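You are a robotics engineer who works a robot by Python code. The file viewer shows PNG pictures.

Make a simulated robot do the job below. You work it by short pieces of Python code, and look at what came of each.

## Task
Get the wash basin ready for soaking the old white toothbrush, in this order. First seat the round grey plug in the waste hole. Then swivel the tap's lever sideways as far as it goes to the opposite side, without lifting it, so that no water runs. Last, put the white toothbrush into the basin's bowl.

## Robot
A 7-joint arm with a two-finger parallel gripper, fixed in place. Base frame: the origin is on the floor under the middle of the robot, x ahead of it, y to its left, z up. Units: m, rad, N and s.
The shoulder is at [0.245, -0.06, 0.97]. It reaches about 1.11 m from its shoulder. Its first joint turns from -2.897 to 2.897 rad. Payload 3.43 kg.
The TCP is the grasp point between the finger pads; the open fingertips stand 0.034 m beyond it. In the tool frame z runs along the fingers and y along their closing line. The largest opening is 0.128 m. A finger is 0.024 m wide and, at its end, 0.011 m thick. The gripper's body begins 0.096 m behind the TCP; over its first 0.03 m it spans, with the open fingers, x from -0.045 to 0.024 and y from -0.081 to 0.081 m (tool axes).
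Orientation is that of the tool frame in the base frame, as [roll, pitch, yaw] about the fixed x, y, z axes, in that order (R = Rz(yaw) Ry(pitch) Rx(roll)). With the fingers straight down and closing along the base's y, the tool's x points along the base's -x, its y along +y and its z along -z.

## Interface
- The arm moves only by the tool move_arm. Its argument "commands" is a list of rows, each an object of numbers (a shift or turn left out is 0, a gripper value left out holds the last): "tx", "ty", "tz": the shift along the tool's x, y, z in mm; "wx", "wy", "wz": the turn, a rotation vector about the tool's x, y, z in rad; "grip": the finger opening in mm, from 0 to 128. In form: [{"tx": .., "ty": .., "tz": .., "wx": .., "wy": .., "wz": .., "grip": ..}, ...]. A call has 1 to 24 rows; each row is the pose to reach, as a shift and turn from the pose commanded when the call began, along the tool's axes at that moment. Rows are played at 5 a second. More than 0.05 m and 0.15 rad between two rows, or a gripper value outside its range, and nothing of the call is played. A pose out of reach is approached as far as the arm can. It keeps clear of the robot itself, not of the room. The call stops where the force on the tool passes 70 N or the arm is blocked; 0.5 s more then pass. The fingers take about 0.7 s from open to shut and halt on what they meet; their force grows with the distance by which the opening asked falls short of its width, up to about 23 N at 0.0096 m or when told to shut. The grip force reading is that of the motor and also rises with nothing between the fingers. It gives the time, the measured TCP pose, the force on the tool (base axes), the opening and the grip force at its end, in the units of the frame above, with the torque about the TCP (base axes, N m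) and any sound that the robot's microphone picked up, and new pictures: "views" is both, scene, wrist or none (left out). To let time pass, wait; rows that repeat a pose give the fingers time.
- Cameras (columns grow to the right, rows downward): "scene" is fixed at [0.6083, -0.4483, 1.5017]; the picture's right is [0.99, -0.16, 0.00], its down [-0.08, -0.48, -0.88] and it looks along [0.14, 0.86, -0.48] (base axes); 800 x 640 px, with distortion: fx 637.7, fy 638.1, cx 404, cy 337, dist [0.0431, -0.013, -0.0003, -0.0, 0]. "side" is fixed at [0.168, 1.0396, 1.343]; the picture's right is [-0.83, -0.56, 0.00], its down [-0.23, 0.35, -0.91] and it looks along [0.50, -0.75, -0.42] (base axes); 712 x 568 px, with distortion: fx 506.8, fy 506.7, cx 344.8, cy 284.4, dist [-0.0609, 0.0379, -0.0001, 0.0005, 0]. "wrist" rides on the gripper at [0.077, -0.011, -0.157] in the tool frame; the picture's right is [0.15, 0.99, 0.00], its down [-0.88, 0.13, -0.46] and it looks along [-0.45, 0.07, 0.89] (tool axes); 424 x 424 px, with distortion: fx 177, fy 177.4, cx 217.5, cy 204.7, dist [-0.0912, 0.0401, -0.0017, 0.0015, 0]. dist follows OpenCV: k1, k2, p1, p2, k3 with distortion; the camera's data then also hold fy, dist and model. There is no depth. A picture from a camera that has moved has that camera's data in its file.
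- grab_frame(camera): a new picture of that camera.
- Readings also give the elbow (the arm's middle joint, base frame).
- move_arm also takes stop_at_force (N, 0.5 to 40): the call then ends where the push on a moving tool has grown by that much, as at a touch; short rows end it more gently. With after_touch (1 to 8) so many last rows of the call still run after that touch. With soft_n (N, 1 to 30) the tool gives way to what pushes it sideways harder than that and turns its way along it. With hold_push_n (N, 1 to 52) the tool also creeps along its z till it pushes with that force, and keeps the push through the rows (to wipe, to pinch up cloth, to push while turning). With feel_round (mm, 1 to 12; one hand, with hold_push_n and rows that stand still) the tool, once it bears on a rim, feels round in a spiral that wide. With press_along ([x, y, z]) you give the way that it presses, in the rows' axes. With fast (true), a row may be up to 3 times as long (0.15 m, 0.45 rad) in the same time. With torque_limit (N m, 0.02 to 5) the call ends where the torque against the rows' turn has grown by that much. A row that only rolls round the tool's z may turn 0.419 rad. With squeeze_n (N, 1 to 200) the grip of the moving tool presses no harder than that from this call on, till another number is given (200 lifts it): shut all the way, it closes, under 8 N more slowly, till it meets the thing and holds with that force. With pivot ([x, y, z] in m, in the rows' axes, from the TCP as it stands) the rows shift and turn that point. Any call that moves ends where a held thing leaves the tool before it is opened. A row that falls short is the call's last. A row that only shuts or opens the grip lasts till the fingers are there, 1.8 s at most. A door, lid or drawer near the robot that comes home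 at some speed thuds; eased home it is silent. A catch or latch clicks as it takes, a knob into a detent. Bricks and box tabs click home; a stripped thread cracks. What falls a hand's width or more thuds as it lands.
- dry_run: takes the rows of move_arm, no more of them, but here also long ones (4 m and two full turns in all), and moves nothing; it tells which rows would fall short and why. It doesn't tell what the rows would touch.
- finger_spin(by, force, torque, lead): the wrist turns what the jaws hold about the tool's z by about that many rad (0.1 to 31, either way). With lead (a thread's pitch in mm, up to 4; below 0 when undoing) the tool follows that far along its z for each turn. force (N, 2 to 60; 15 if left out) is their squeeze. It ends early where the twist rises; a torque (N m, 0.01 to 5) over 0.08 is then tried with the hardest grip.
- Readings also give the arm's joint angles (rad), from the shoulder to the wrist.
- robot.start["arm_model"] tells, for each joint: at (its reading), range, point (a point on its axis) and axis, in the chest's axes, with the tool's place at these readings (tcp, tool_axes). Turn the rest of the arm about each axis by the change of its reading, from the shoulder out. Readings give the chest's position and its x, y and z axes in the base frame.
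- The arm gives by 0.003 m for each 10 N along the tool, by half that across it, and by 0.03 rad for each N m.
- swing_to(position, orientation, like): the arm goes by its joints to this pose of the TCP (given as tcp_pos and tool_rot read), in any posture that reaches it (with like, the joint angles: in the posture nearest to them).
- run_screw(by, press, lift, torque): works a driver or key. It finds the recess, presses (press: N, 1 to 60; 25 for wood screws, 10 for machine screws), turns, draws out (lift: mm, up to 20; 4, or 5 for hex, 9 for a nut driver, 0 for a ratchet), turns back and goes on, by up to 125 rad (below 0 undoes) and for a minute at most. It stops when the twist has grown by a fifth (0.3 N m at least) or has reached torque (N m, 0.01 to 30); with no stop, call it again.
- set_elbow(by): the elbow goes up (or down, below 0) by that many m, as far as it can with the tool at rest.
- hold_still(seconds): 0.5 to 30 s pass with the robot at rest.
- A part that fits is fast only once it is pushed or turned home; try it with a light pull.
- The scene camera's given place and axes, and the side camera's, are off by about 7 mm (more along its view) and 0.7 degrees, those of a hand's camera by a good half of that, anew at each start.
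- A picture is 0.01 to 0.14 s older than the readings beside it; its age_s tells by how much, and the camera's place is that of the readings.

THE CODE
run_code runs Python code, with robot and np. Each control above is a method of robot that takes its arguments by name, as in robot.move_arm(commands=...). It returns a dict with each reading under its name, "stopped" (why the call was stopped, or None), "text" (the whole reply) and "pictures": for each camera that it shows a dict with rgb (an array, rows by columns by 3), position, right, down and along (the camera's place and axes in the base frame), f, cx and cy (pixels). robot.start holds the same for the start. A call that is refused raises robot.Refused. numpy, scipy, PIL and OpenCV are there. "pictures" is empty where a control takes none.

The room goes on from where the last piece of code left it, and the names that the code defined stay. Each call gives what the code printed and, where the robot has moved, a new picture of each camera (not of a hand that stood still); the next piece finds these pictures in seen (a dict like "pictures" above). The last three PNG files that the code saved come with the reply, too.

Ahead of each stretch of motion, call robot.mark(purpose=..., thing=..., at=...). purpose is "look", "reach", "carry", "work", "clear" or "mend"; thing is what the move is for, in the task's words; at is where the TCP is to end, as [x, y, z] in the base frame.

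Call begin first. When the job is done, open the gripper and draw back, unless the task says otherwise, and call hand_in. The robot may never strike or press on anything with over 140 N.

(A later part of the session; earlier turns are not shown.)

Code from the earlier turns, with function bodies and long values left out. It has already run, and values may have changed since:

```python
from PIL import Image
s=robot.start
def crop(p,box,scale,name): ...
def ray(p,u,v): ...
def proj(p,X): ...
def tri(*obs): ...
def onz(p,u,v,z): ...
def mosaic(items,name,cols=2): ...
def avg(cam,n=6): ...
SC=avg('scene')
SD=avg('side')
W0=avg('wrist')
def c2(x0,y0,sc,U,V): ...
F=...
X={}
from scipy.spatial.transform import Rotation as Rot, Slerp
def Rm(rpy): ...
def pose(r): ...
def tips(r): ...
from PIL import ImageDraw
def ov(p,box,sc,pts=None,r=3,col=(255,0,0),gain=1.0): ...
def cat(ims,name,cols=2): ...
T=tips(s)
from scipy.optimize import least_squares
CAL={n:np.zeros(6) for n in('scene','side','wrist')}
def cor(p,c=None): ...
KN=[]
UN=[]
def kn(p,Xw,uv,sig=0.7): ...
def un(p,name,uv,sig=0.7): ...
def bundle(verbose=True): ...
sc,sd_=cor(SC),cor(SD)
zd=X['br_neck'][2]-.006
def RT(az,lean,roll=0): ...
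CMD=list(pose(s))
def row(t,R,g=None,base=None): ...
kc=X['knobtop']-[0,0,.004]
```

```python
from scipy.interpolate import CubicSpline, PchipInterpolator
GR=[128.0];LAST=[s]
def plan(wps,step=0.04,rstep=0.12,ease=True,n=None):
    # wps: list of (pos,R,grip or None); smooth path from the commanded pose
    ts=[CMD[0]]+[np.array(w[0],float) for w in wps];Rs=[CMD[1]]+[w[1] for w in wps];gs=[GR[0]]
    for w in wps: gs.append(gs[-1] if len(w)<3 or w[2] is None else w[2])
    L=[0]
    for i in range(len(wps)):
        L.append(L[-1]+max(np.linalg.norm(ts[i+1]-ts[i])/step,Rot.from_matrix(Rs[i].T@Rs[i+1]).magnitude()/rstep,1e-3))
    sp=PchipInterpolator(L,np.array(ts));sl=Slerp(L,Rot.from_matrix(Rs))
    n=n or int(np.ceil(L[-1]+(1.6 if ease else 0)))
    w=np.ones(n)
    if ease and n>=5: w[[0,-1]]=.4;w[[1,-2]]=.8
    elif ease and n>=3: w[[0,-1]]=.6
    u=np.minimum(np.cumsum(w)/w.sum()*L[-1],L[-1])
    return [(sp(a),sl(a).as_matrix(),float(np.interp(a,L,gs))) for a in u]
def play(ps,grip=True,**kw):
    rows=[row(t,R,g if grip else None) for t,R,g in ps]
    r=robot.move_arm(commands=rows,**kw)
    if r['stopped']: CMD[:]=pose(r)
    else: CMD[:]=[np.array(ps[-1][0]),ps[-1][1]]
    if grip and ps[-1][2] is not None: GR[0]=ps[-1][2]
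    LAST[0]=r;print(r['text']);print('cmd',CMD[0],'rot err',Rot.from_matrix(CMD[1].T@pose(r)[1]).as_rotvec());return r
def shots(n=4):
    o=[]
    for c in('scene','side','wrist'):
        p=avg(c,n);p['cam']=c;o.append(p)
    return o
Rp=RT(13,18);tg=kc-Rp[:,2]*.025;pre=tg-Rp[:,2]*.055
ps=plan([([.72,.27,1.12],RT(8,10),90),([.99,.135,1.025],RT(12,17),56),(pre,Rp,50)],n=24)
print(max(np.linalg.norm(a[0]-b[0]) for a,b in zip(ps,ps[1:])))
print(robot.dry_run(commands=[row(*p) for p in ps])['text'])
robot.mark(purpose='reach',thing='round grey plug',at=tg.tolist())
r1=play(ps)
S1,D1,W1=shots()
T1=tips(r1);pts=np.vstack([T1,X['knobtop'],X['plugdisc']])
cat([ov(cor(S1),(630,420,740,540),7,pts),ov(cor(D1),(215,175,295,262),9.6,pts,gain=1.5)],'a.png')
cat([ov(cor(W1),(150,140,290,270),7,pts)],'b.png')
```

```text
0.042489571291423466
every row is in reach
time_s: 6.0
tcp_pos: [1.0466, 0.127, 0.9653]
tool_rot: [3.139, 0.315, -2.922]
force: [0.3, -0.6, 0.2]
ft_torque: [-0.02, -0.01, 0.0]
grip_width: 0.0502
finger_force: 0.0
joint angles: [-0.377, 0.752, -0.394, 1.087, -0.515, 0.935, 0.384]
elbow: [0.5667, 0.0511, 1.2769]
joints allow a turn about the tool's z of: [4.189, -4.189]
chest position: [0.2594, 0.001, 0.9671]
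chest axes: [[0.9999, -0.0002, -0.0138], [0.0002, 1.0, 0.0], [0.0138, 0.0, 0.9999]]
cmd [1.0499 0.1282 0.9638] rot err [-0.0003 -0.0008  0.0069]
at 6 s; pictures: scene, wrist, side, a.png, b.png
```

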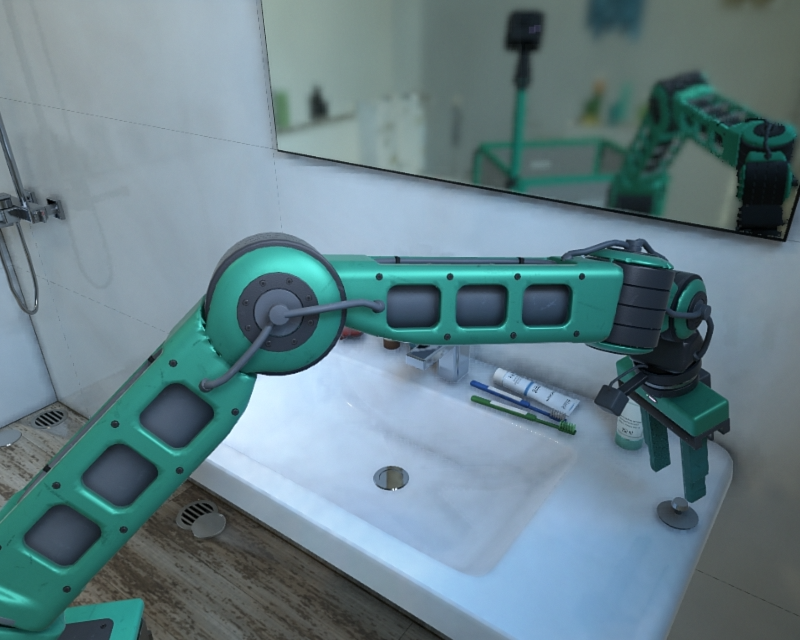

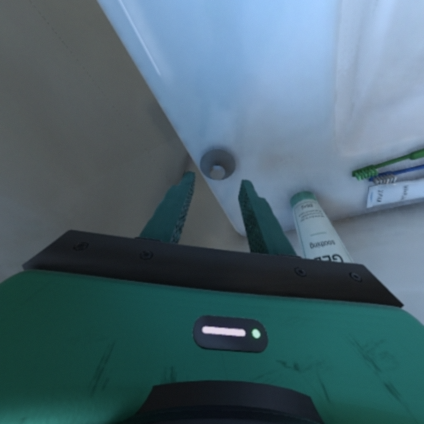

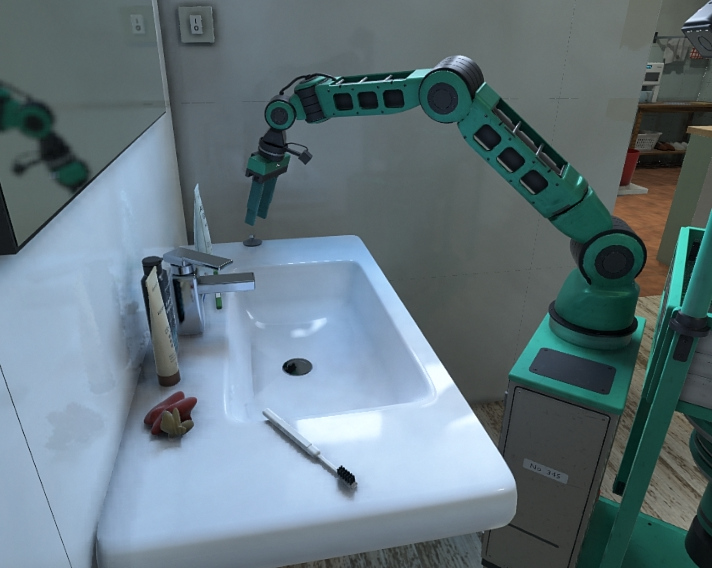

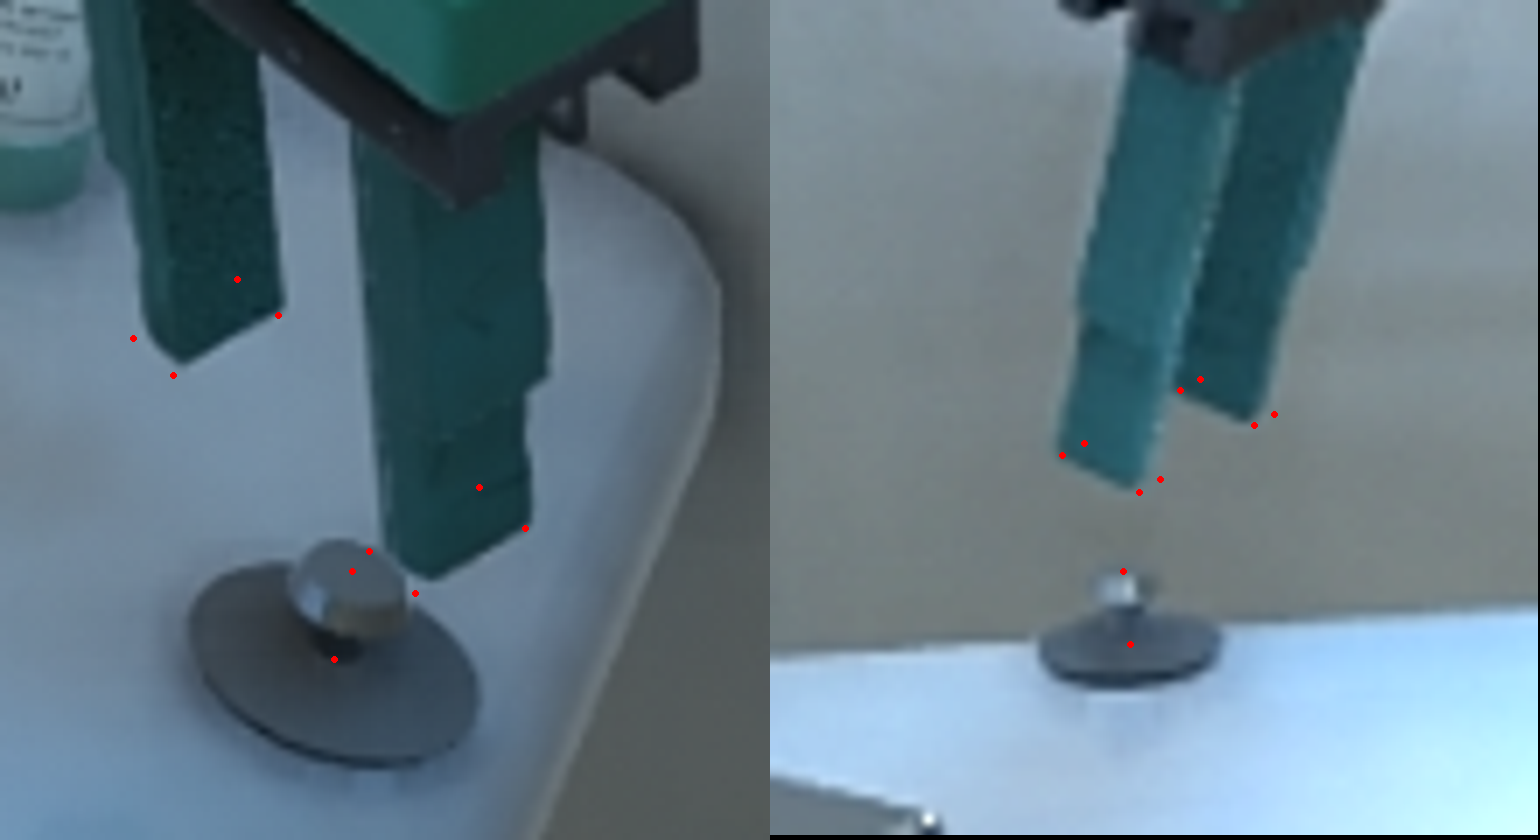

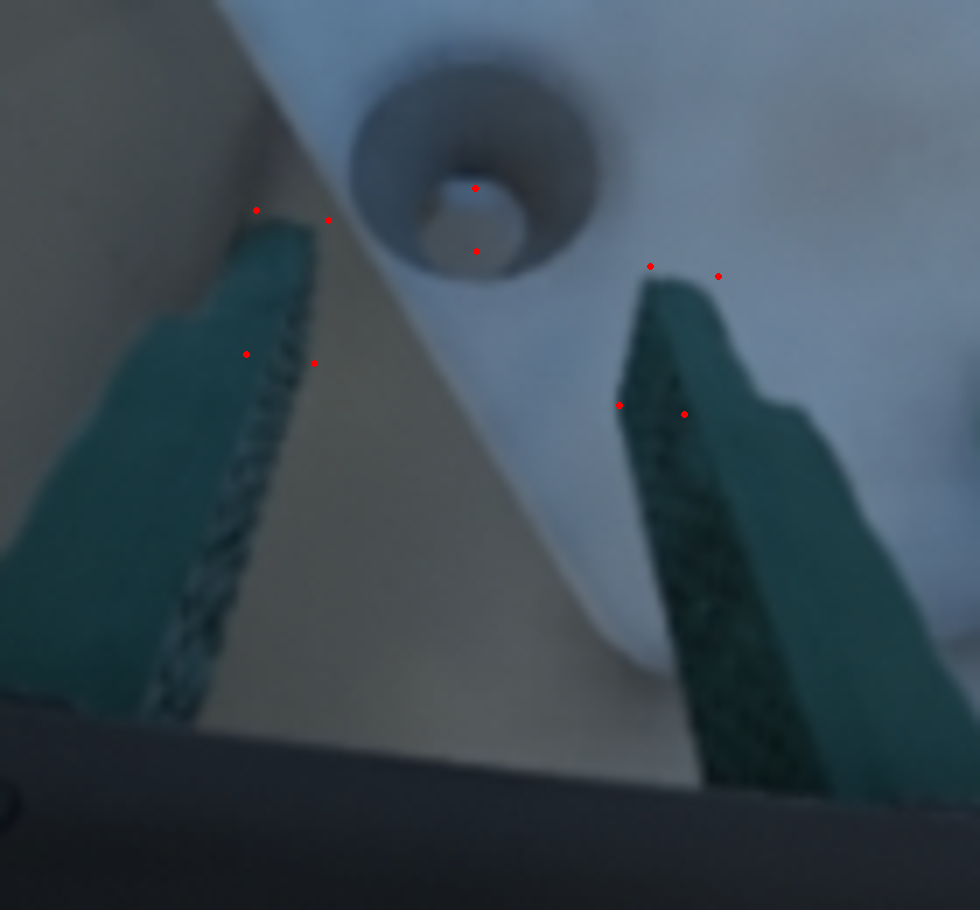

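```python
g=robot.grab_frame(camera='wrist');print({k:v for k,v in g.items() if k!='pictures'})
for r,p in((s,W0),(r1,W1),(r1,seen['wrist'])):
    t,R=pose(r);print(R.T@(p['position']-t),R.T@p['right'],R.T@p['along'])
cat([ov(W1,(195,140,245,190),14,gain=1.8),ov(W1,(170,160,220,210),14,gain=2.2),ov(W1,(225,165,275,215),14,gain=2),ov(W1,(344,140,424,220),8.75,gain=1.5)],'a.png')
cat([ov(S1,(530,385,590,445),12,gain=1.2),ov(S1,(600,400,660,460),12,gain=1.5)],'b.png')
```

```text
{'stopped': None, 'text': 'taken', 'taken': ''}
[ 0.0772 -0.0103 -0.1558] [ 0.1462  0.9893 -0.0009] [-0.4503  0.0673  0.8904]
[ 0.0757 -0.0108 -0.1551] [0.1462 0.9892 0.    ] [-0.4505  0.0666  0.8903]
[ 0.0757 -0.0108 -0.1551] [0.1462 0.9892 0.    ] [-0.4505  0.0666  0.8903]
at 6 s; pictures: a.png, b.png
```

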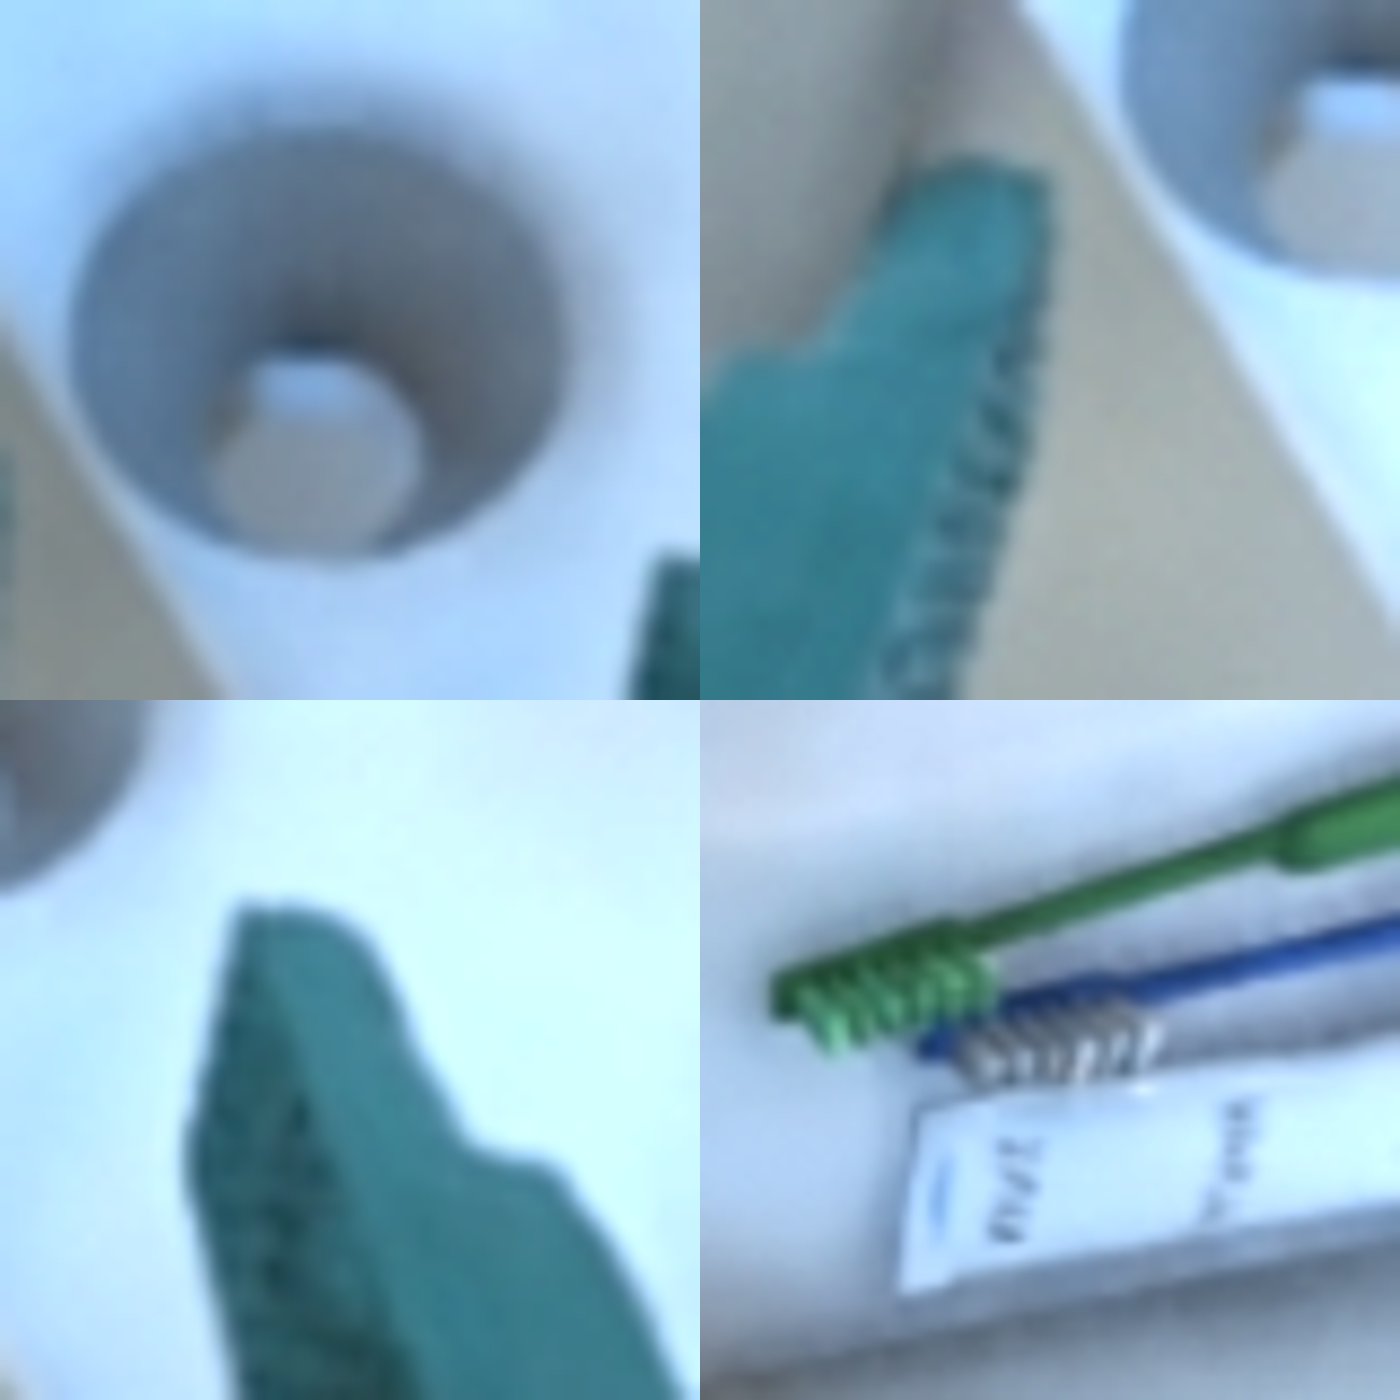

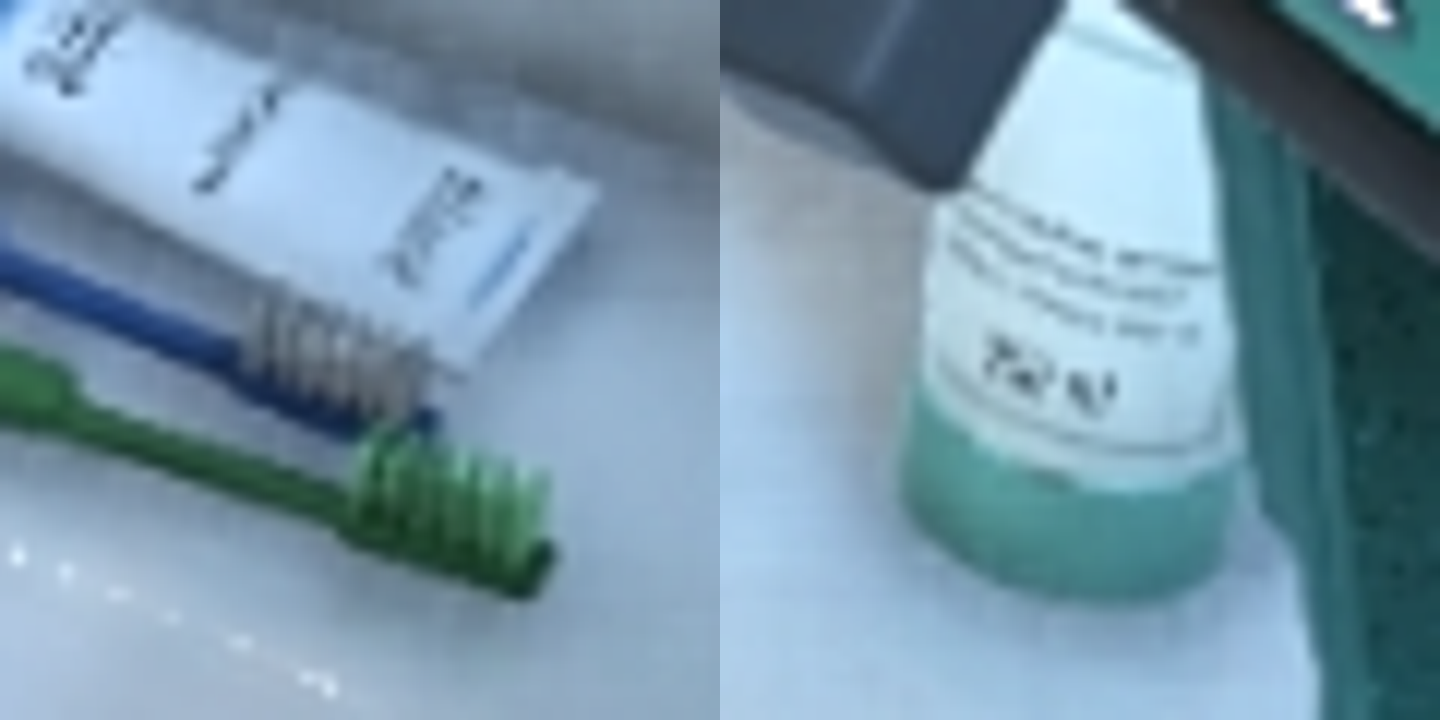

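```python
CT=np.array([.077,-.011,-.157])
_r=np.array([.1462,.9893,0]);_a=np.array([-.4504,.0666,.8903]);_r/=np.linalg.norm(_r);_a-=_r*(_a@_r);_a/=np.linalg.norm(_a)
CR=np.column_stack([_r,np.cross(_a,_r),_a])
def wpose(W):
    Rc=np.array([W['right'],W['down'],W['along']]).T;R=Rot.from_matrix(Rc@CR.T).as_matrix();return np.array(W['position'])-R@CT,R
def wtips(W,gw):
    t,R=wpose(W);g=gw/2
    return np.array([t+R@np.array([x,sy*y,0.034]) for sy in(-1,1) for x,y in((-.012,g),(.012,g),(.012,g+.011),(-.012,g+.011))])
print(wpose(W0)[0],wpose(W1)[0])
T=wtips(W0,.128);T1=wtips(W1,.0502)
KN.clear()
for i,UV in{4:(575,157),5:(407,168),2:(122,513),3:(308,503),0:(328,474)}.items(): kn(SC,T[i],c2(45,215,10,*UV),1)
for i,UV in{0:(430,187),1:(635,222),7:(50,535),6:(290,585),5:(315,552)}.items(): kn(SD,T[i],c2(495,195,10,*UV),1)
kn(W0,T[1],c2(130,150,10,300,178),.5);kn(W0,T[0],c2(130,150,10,298,380),.7)
kn(W0,T[5],c2(245,160,10,310,248),.5);kn(W0,T[4],c2(245,160,10,252,425),.5)
for i,UV in{4:(286,308),5:(183,366),2:(428,583),3:(533,523)}.items(): kn(S1,T1[i],c2(630,420,7,*UV),.7)
for i,UV in{0:(405,388),1:(482,424),7:(286,455),6:(364,491)}.items(): kn(D1,T1[i],c2(215,175,9.6,*UV),.7)
kn(W1,T1[1],c2(170,160,14,355,178),.5);kn(W1,T1[5],c2(225,165,14,238,203),.5);kn(W1,T1[4],c2(225,165,14,185,460),.5)
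un(W1,'knobtop',c2(195,140,14,316,480),.5);un(W1,'plugdisc',c2(195,140,14,320,350),.5)
for n,a,b in(('paste_c',(600,187),(200,592)),('green_neck',(72,385),(578,148)),('green_head',(545,565),(75,300))):
    a=c2(530,385,12,*a);b=c2(344,140,8.75,*b);un(S1,n,a,1);un(W1,n,b,1);X[n]=tri((S1,*a),(W1,*b))[0]
bundle()
def circ(c,r,n=28): 
    a=np.linspace(0,2*np.pi,n,endpoint=False);return np.array(c)+np.column_stack([r*np.cos(a),r*np.sin(a),0*a])
pts=np.vstack([T1,circ(X['knobtop'],.009,14),circ(X['knobtop']-[0,0,.008],.01,14),circ(X['plugdisc'],.0255)])
cat([ov(cor(S1),(650,480,710,540),12,pts,2),ov(cor(D1),(232,215,272,255),18,pts,2,gain=1.5),ov(cor(W1),(188,138,248,198),12,pts,2,gain=1.8)],'a.png')
```

```text
[0.2892 0.5036 1.1969] [1.0483 0.1276 0.9639]
scene [ 0.0028 -0.0014  0.0068 -0.0042 -0.0046  0.0048]
side [-0.0036  0.0035  0.002  -0.0081  0.0007 -0.0059]
wrist [-0.0004  0.002   0.0085 -0.0084  0.0023  0.0021]
bottlecap [0.8147 0.6135 1.0423] [0.0013 0.0018 0.0014]
br_bristle [0.4184 0.6678 0.879 ] [0.001  0.0017 0.0014]
br_end [0.5829 0.6289 0.8697] [0.0012 0.0017 0.0014]
br_neck [0.4705 0.6546 0.8696] [0.0011 0.0017 0.0014]
green_end [0.8704 0.4429 0.8687] [0.0012 0.0016 0.0014]
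green_head [1.0113 0.3274 0.864 ] [0.004  0.0095 0.0085]
green_neck [0.9613 0.3728 0.8657] [0.0016 0.0064 0.005 ]
knobtop [1.0732 0.1335 0.8891] [0.001  0.0008 0.0014]
lev_backL [0.8759 0.5483 1.0158] [0.0012 0.0017 0.0013]
lev_backR [0.8801 0.5105 1.0157] [0.0012 0.0017 0.0013]
lev_tipL [0.7535 0.5344 1.0155] [0.0011 0.0017 0.0012]
lev_tipR [0.7568 0.5018 1.0163] [0.0011 0.0017 0.0012]
paste_c [1.0533 0.4101 0.865 ] [0.0074 0.0168 0.0121]
plugdisc [1.0733 0.1327 0.8673] [0.001  0.0008 0.0014]
sp_L [0.7572 0.455  0.9611] [0.0011 0.0016 0.0012]
sp_R [0.7828 0.4293 0.962 ] [0.0011 0.0016 0.0012]
waste [0.7195 0.3907 0.7568] [0.0011 0.0016 0.0014]
rms 0.48272054735516945
at 6 s; pictures: a.png
```

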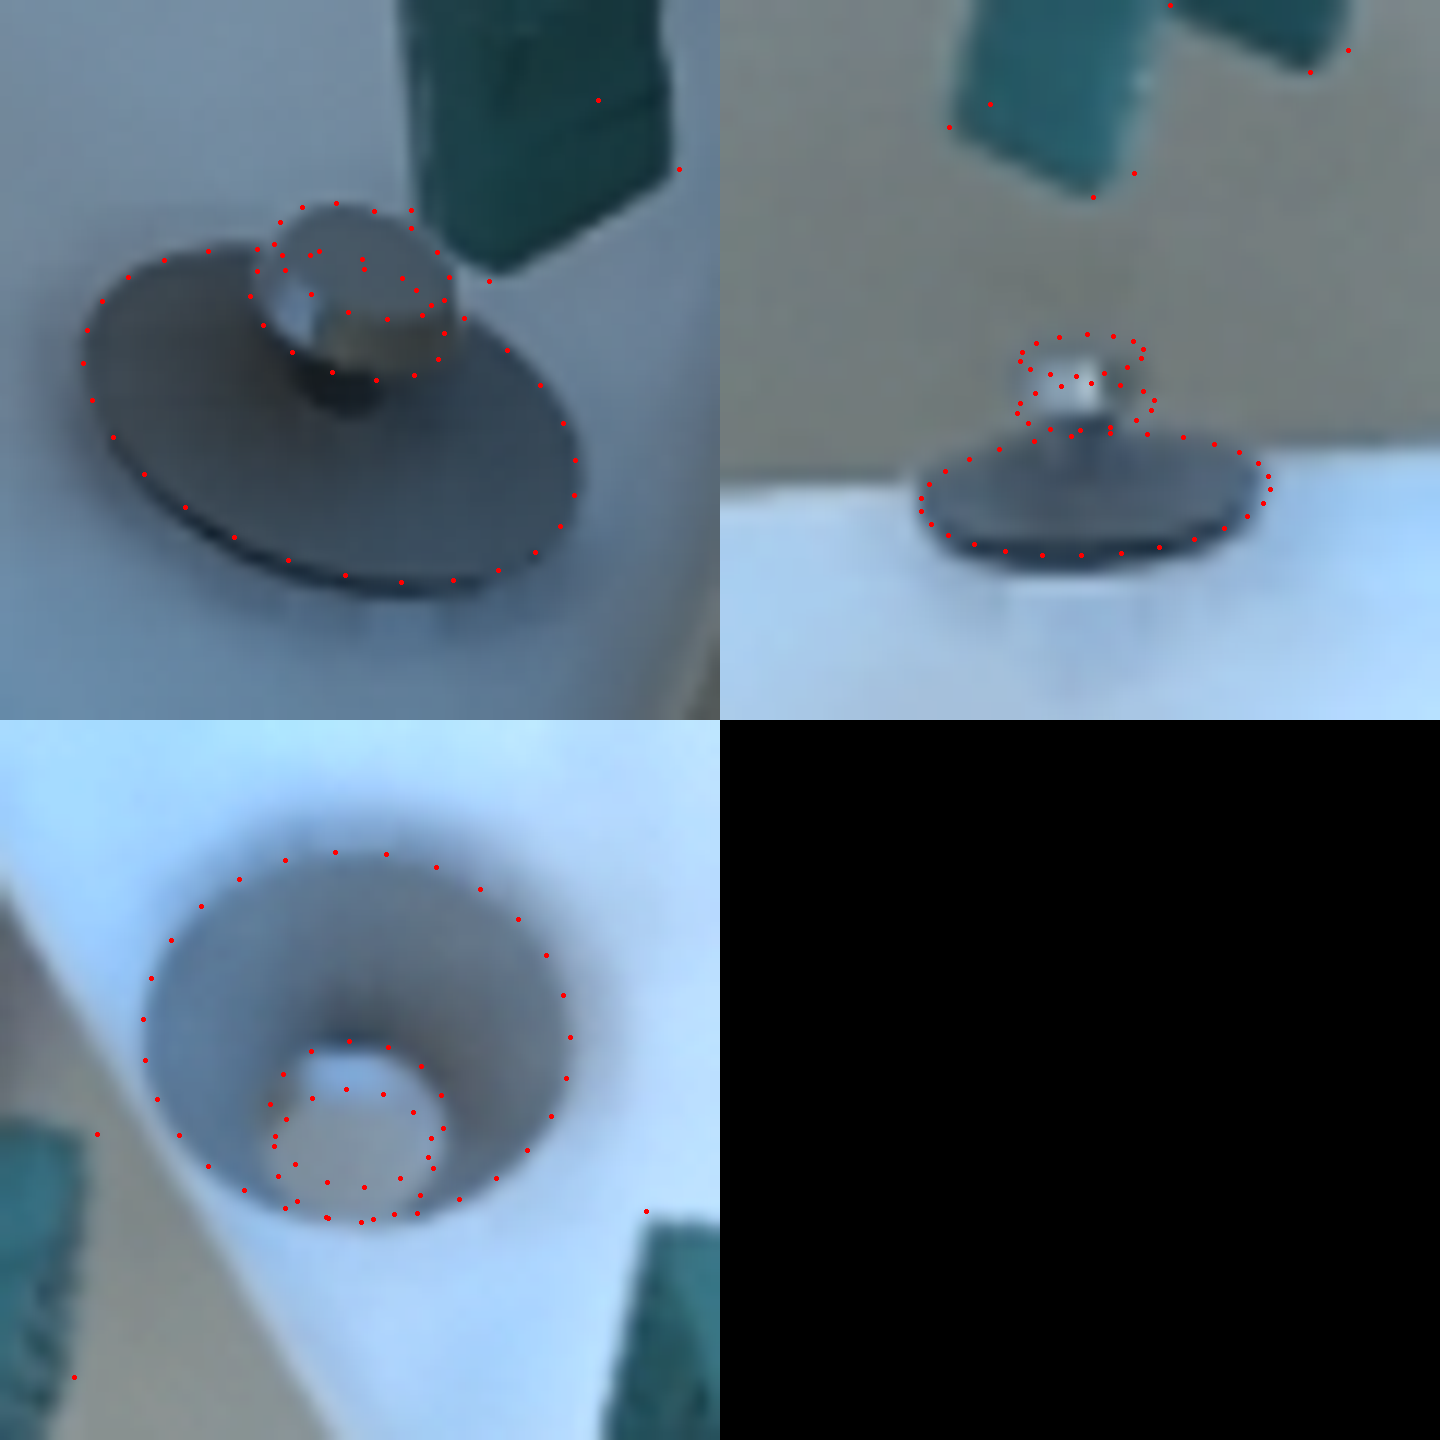

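```python
kc=np.array([1.0732,.1331,.885]);tg=kc-Rp[:,2]*.026
off=(wpose(W1)[0]*.65+pose(r1)[0]*.35)-CMD[0];print(off)
robot.mark(purpose='reach',thing='round grey plug',at=tg.tolist())
ps=plan([(tg-off,Rp,40)],step=.018)
ps+= [(tg-off,Rp,0)]
r2=play(ps)
S2,D2,W2=shots()
T2=wtips(W2,r2['grip_width']);print(wpose(W2)[0],tg)
pts=np.vstack([T2,circ(X['knobtop'],.009,14),circ(X['plugdisc'],.0255)])
cat([ov(cor(S2),(645,475,715,545),10,pts,2,gain=1.5),ov(cor(D2),(232,215,272,255),17.5,pts,2,gain=1.5),ov(cor(W2),(183,150,253,220),10,pts,2,gain=1.8)],'a.png')
```

```text
[-0.0021 -0.0008  0.0006]
time_s: 8.1
tcp_pos: [1.0662, 0.1335, 0.9121]
tool_rot: [3.138, 0.315, -2.918]
force: [-0.4, -0.2, 0.0]
ft_torque: [0.0, 0.0, -0.02]
grip_width: 0.0199
finger_force: 23.1
joint angles: [-0.387, 0.84, -0.438, 1.07, -0.548, 0.855, 0.408]
elbow: [0.5887, 0.0641, 1.2466]
joints allow a turn about the tool's z of: [4.189, -4.189]
chest position: [0.2594, 0.001, 0.9671]
chest axes: [[0.9999, -0.0002, -0.0138], [0.0002, 1.0, 0.0], [0.0138, 0.0, 0.9999]]
cmd [1.0675 0.1321 0.9091] rot err [-0.0026 -0.0008  0.0031]
[1.0656 0.1318 0.9109] [1.0654 0.1313 0.9097]
at 8 s; pictures: scene, wrist, side, a.png
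```

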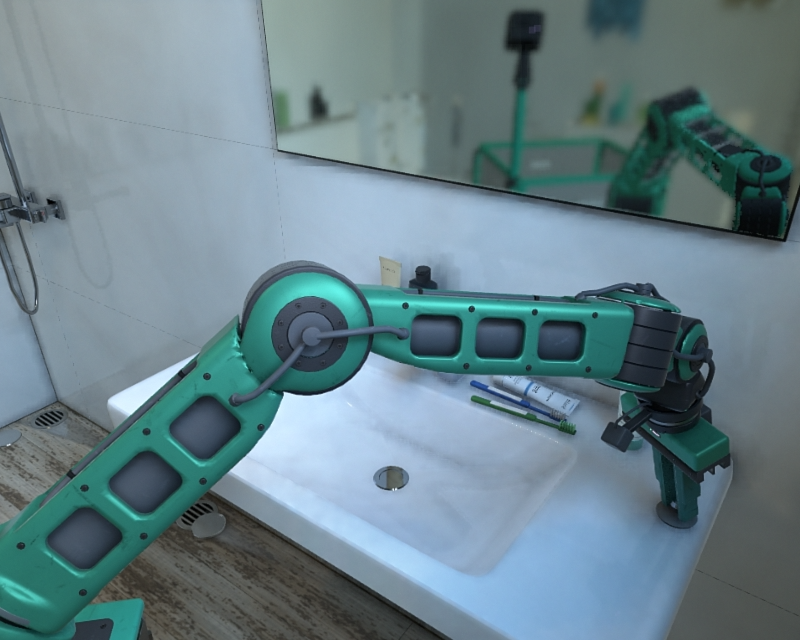

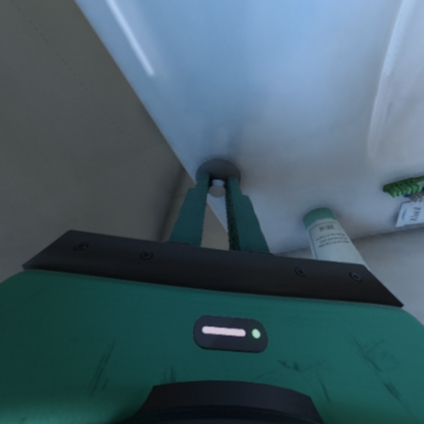

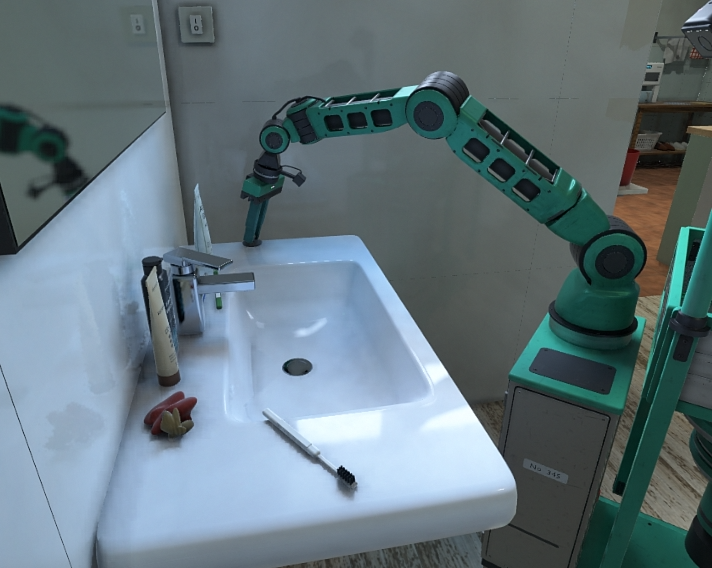

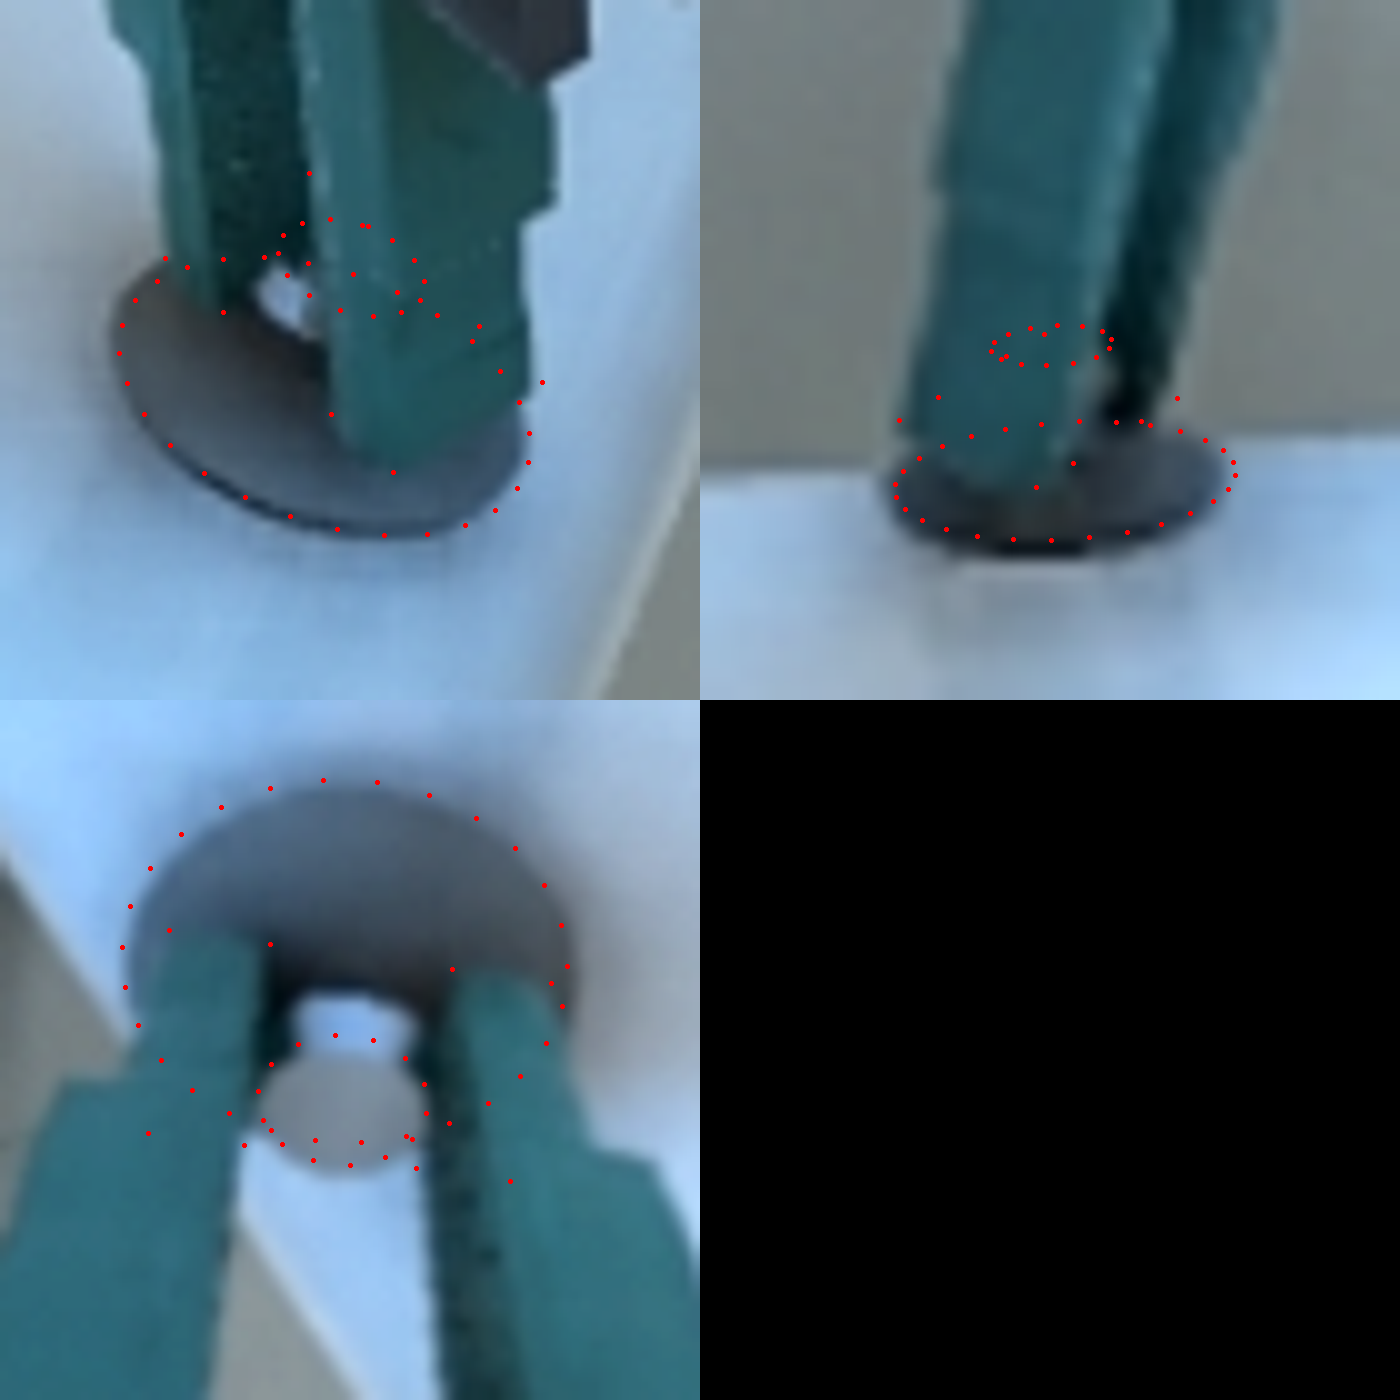

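```python
t2,R2=wpose(W2)
plugT=R2.T@(np.array([1.0733,.1335,.8673])-t2);upT=R2.T@[0,0,1];print(plugT,upT)
Rw=RT(40,18)
hov=X['waste']+[0,0,.04]-Rw@plugT
GR[0]=0
ps=plan([(CMD[0]+[-.015,0,.05],Rp),([.89,.215,.985],RT(24,18)),([.745,.35,.91],RT(37,18)),(hov-off,Rw)],step=.035)
print(len(ps),robot.dry_run(commands=[row(*p) for p in ps])['text'])
robot.mark(purpose='carry',thing='round grey plug',at=(hov-[0,0,.037]).tolist())
r3=play(ps)
S3,D3,W3=shots()
t3,R3=wpose(W3);T3=wtips(W3,r3['grip_width']);pc=t3+R3@plugT;print(t3,pc)
pts=np.vstack([T3,circ(pc,.0255),circ(X['waste'],.031)])
cat([ov(cor(S3),(355,425,425,495),10,pts,2,gain=1.1),ov(cor(D3),(267,322,327,382),11.6,pts,2,gain=1.2),ov(cor(W3),(183,132,253,202),10,pts,2,gain=1.4)],'a.png')
```

```text
[ 0.006  -0.0003  0.0439] [-0.3106  0.006  -0.9505]
17 every row is in reach
time_s: 12.5
tcp_pos: [0.7143, 0.3879, 0.8434]
tool_rot: [3.137, 0.308, -2.448]
force: [0.3, -0.1, -0.4]
ft_torque: [0.02, -0.01, 0.0]
grip_width: 0.0199
finger_force: 22.9
joint angles: [-1.14, 0.538, -0.511, 1.876, -0.262, 0.442, 0.19]
elbow: [0.3786, 0.1722, 1.3429]
joints allow a turn about the tool's z of: [2.967, -3.316]
chest position: [0.2593, 0.001, 0.9671]
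chest axes: [[0.9999, -0.0001, -0.0138], [0.0001, 1.0, 0.0], [0.0138, 0.0, 0.9999]]
cmd [0.7154 0.3867 0.8398] rot err [-0.0032  0.0061  0.0043]
[0.716  0.3871 0.8426] [0.722  0.3919 0.799 ]
at 13 s; pictures: scene, wrist, side, a.png
```

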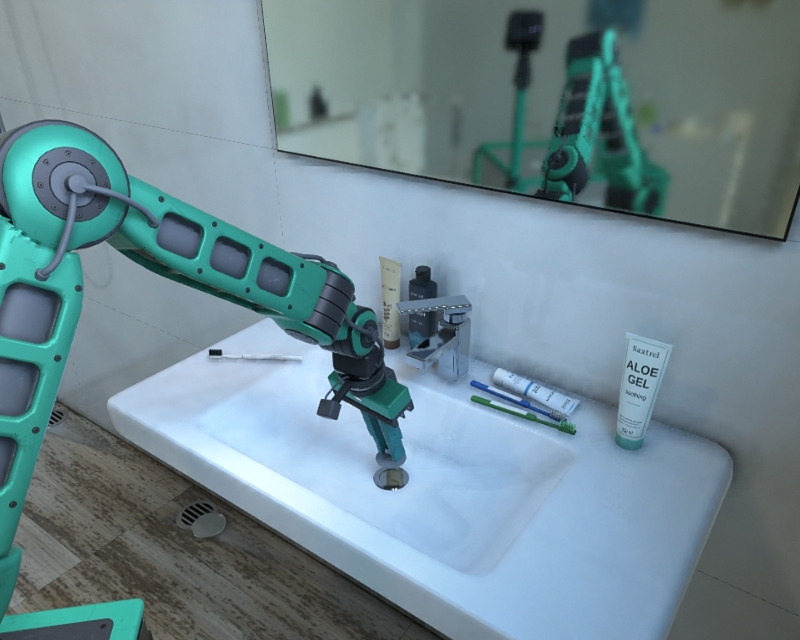

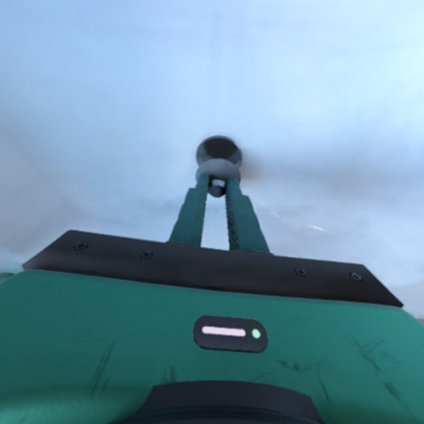

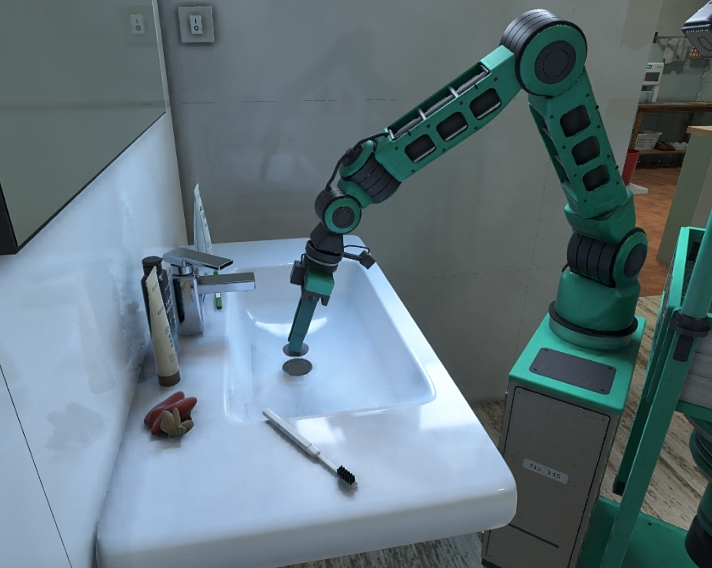

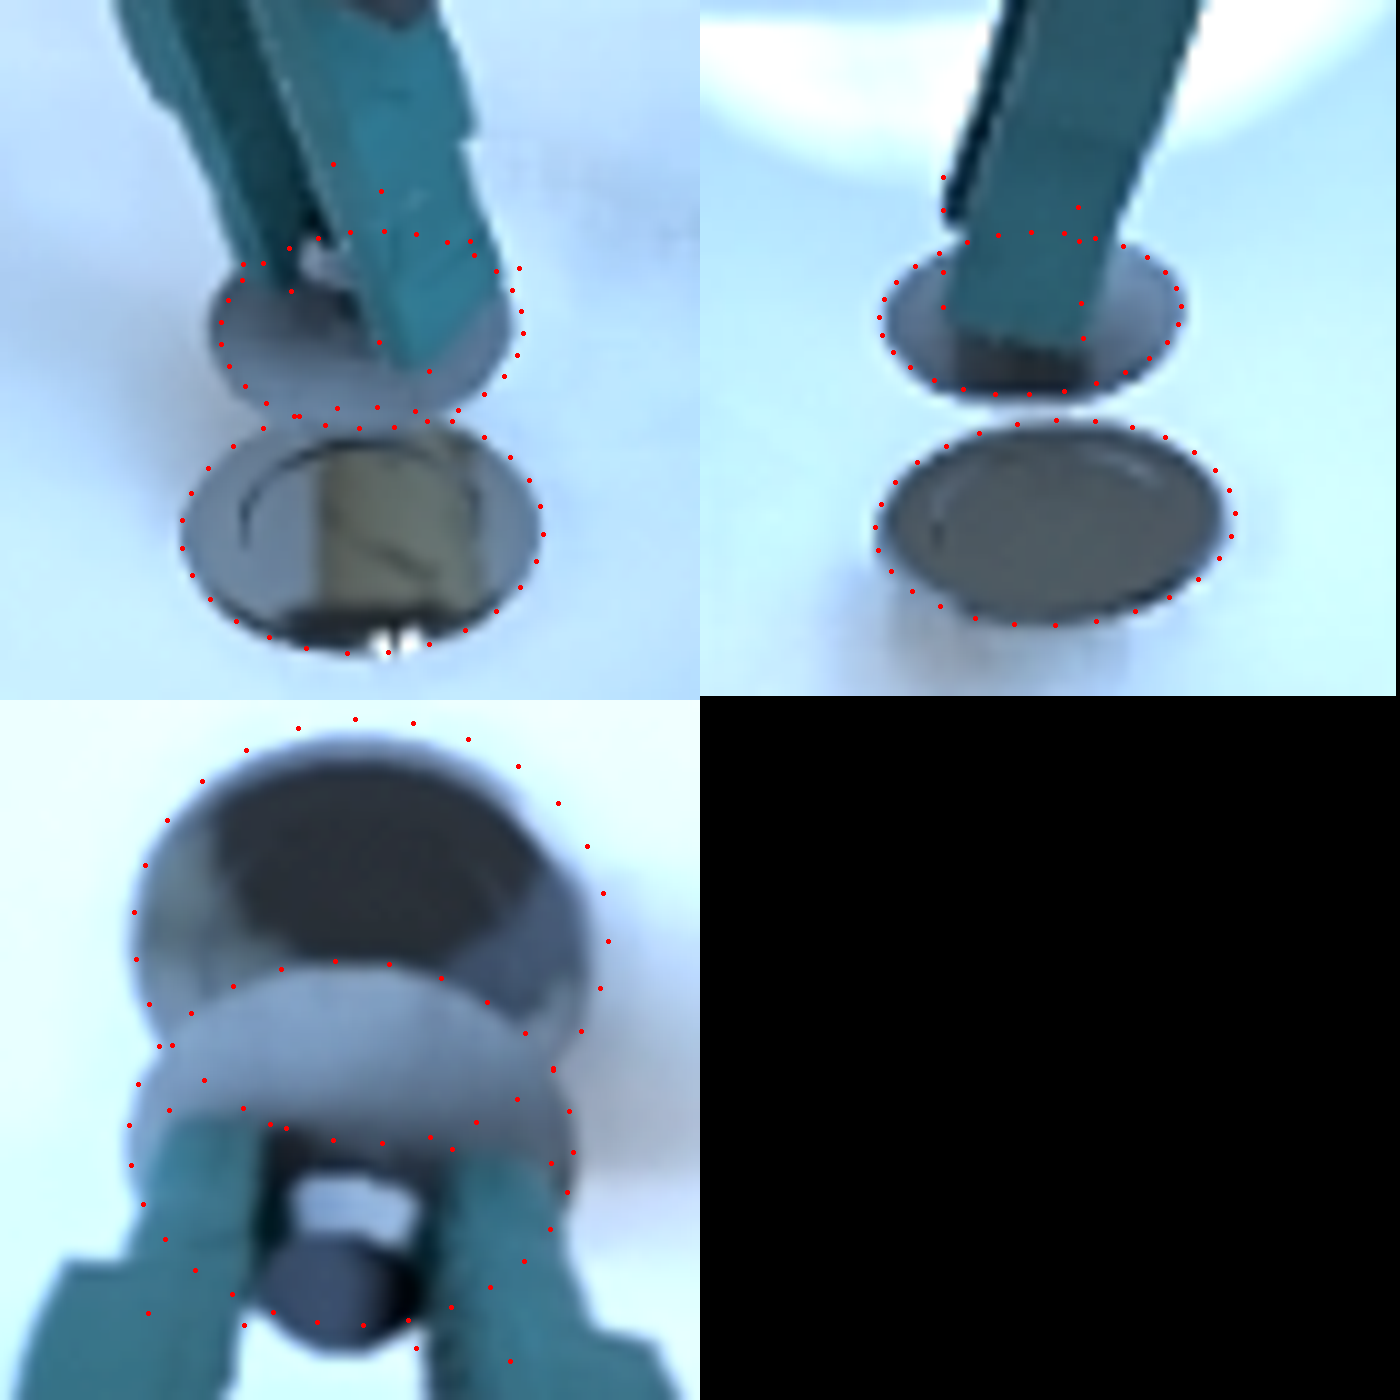

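```python
pm,e=tri((cor(S3),*c2(355,425,10,361,328)),(cor(D3),*c2(267,322,11.6,335,316)));print(pm,e)
wm,e=tri((cor(S3),*c2(355,425,10,361,530)),(cor(D3),*c2(267,322,11.6,353,522)));print(wm,e)
d=wm-pm;print(d)
d[:2]=np.clip(d[:2],-.002,.002)
Rw2=Rw@Rot.from_rotvec([0,-.005,0]).as_matrix()
b=CMD[0]+[d[0],d[1],0]
ps=[(b+[0,0,-z],Rw2,0) for z in(.005,.012,.019,.026,.031,.034,.037,.040,.043,.046)]
r4=play(ps,stop_at_force=6)
S4,D4,W4=shots()
t4,R4=wpose(W4);pc=t4+R4@plugT;print(t4,pc)
pts=np.vstack([circ(X['waste'],.031)])
cat([ov(cor(S4),(360,445,420,505),11.6,pts,2,gain=1.1),ov(cor(D4),(272,337,322,387),14,pts,2,gain=1.2),ov(cor(W4),(183,142,253,212),10,pts,2,gain=1.4)],'a.png')
```

```text
[0.7203 0.3926 0.7989] [0.00018101448110616365, 0.00018101448110610034]
[0.7195 0.391  0.7563] [0.0003264038393406024, 0.0003264038393406978]
[-0.0008 -0.0016 -0.0426]
time_s: 15.0
tcp_pos: [0.7138, 0.3864, 0.8059]
tool_rot: [3.136, 0.32, -2.447]
force: [-1.0, 0.0, 1.2]
ft_torque: [-0.01, 0.01, 0.0]
grip_width: 0.0199
finger_force: 22.7
joint angles: [-1.141, 0.593, -0.52, 1.911, -0.278, 0.346, 0.192]
elbow: [0.3851, 0.1899, 1.3298]
joints allow a turn about the tool's z of: [2.967, -3.316]
chest position: [0.2593, 0.001, 0.9672]
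chest axes: [[0.9999, -0.0001, -0.0137], [0.0001, 1.0, 0.0], [0.0137, 0.0, 0.9999]]
stopped in row 9: the force on the tool changed by as much as was asked; the commanded pose now lies on the row's line, as far along as the tool got
cmd [0.7138 0.3864 0.8059] rot err [0. 0. 0.]
[0.7154 0.3857 0.8038] [0.7217 0.3907 0.7602]
at 15 s; pictures: scene, wrist, side, a.png
```

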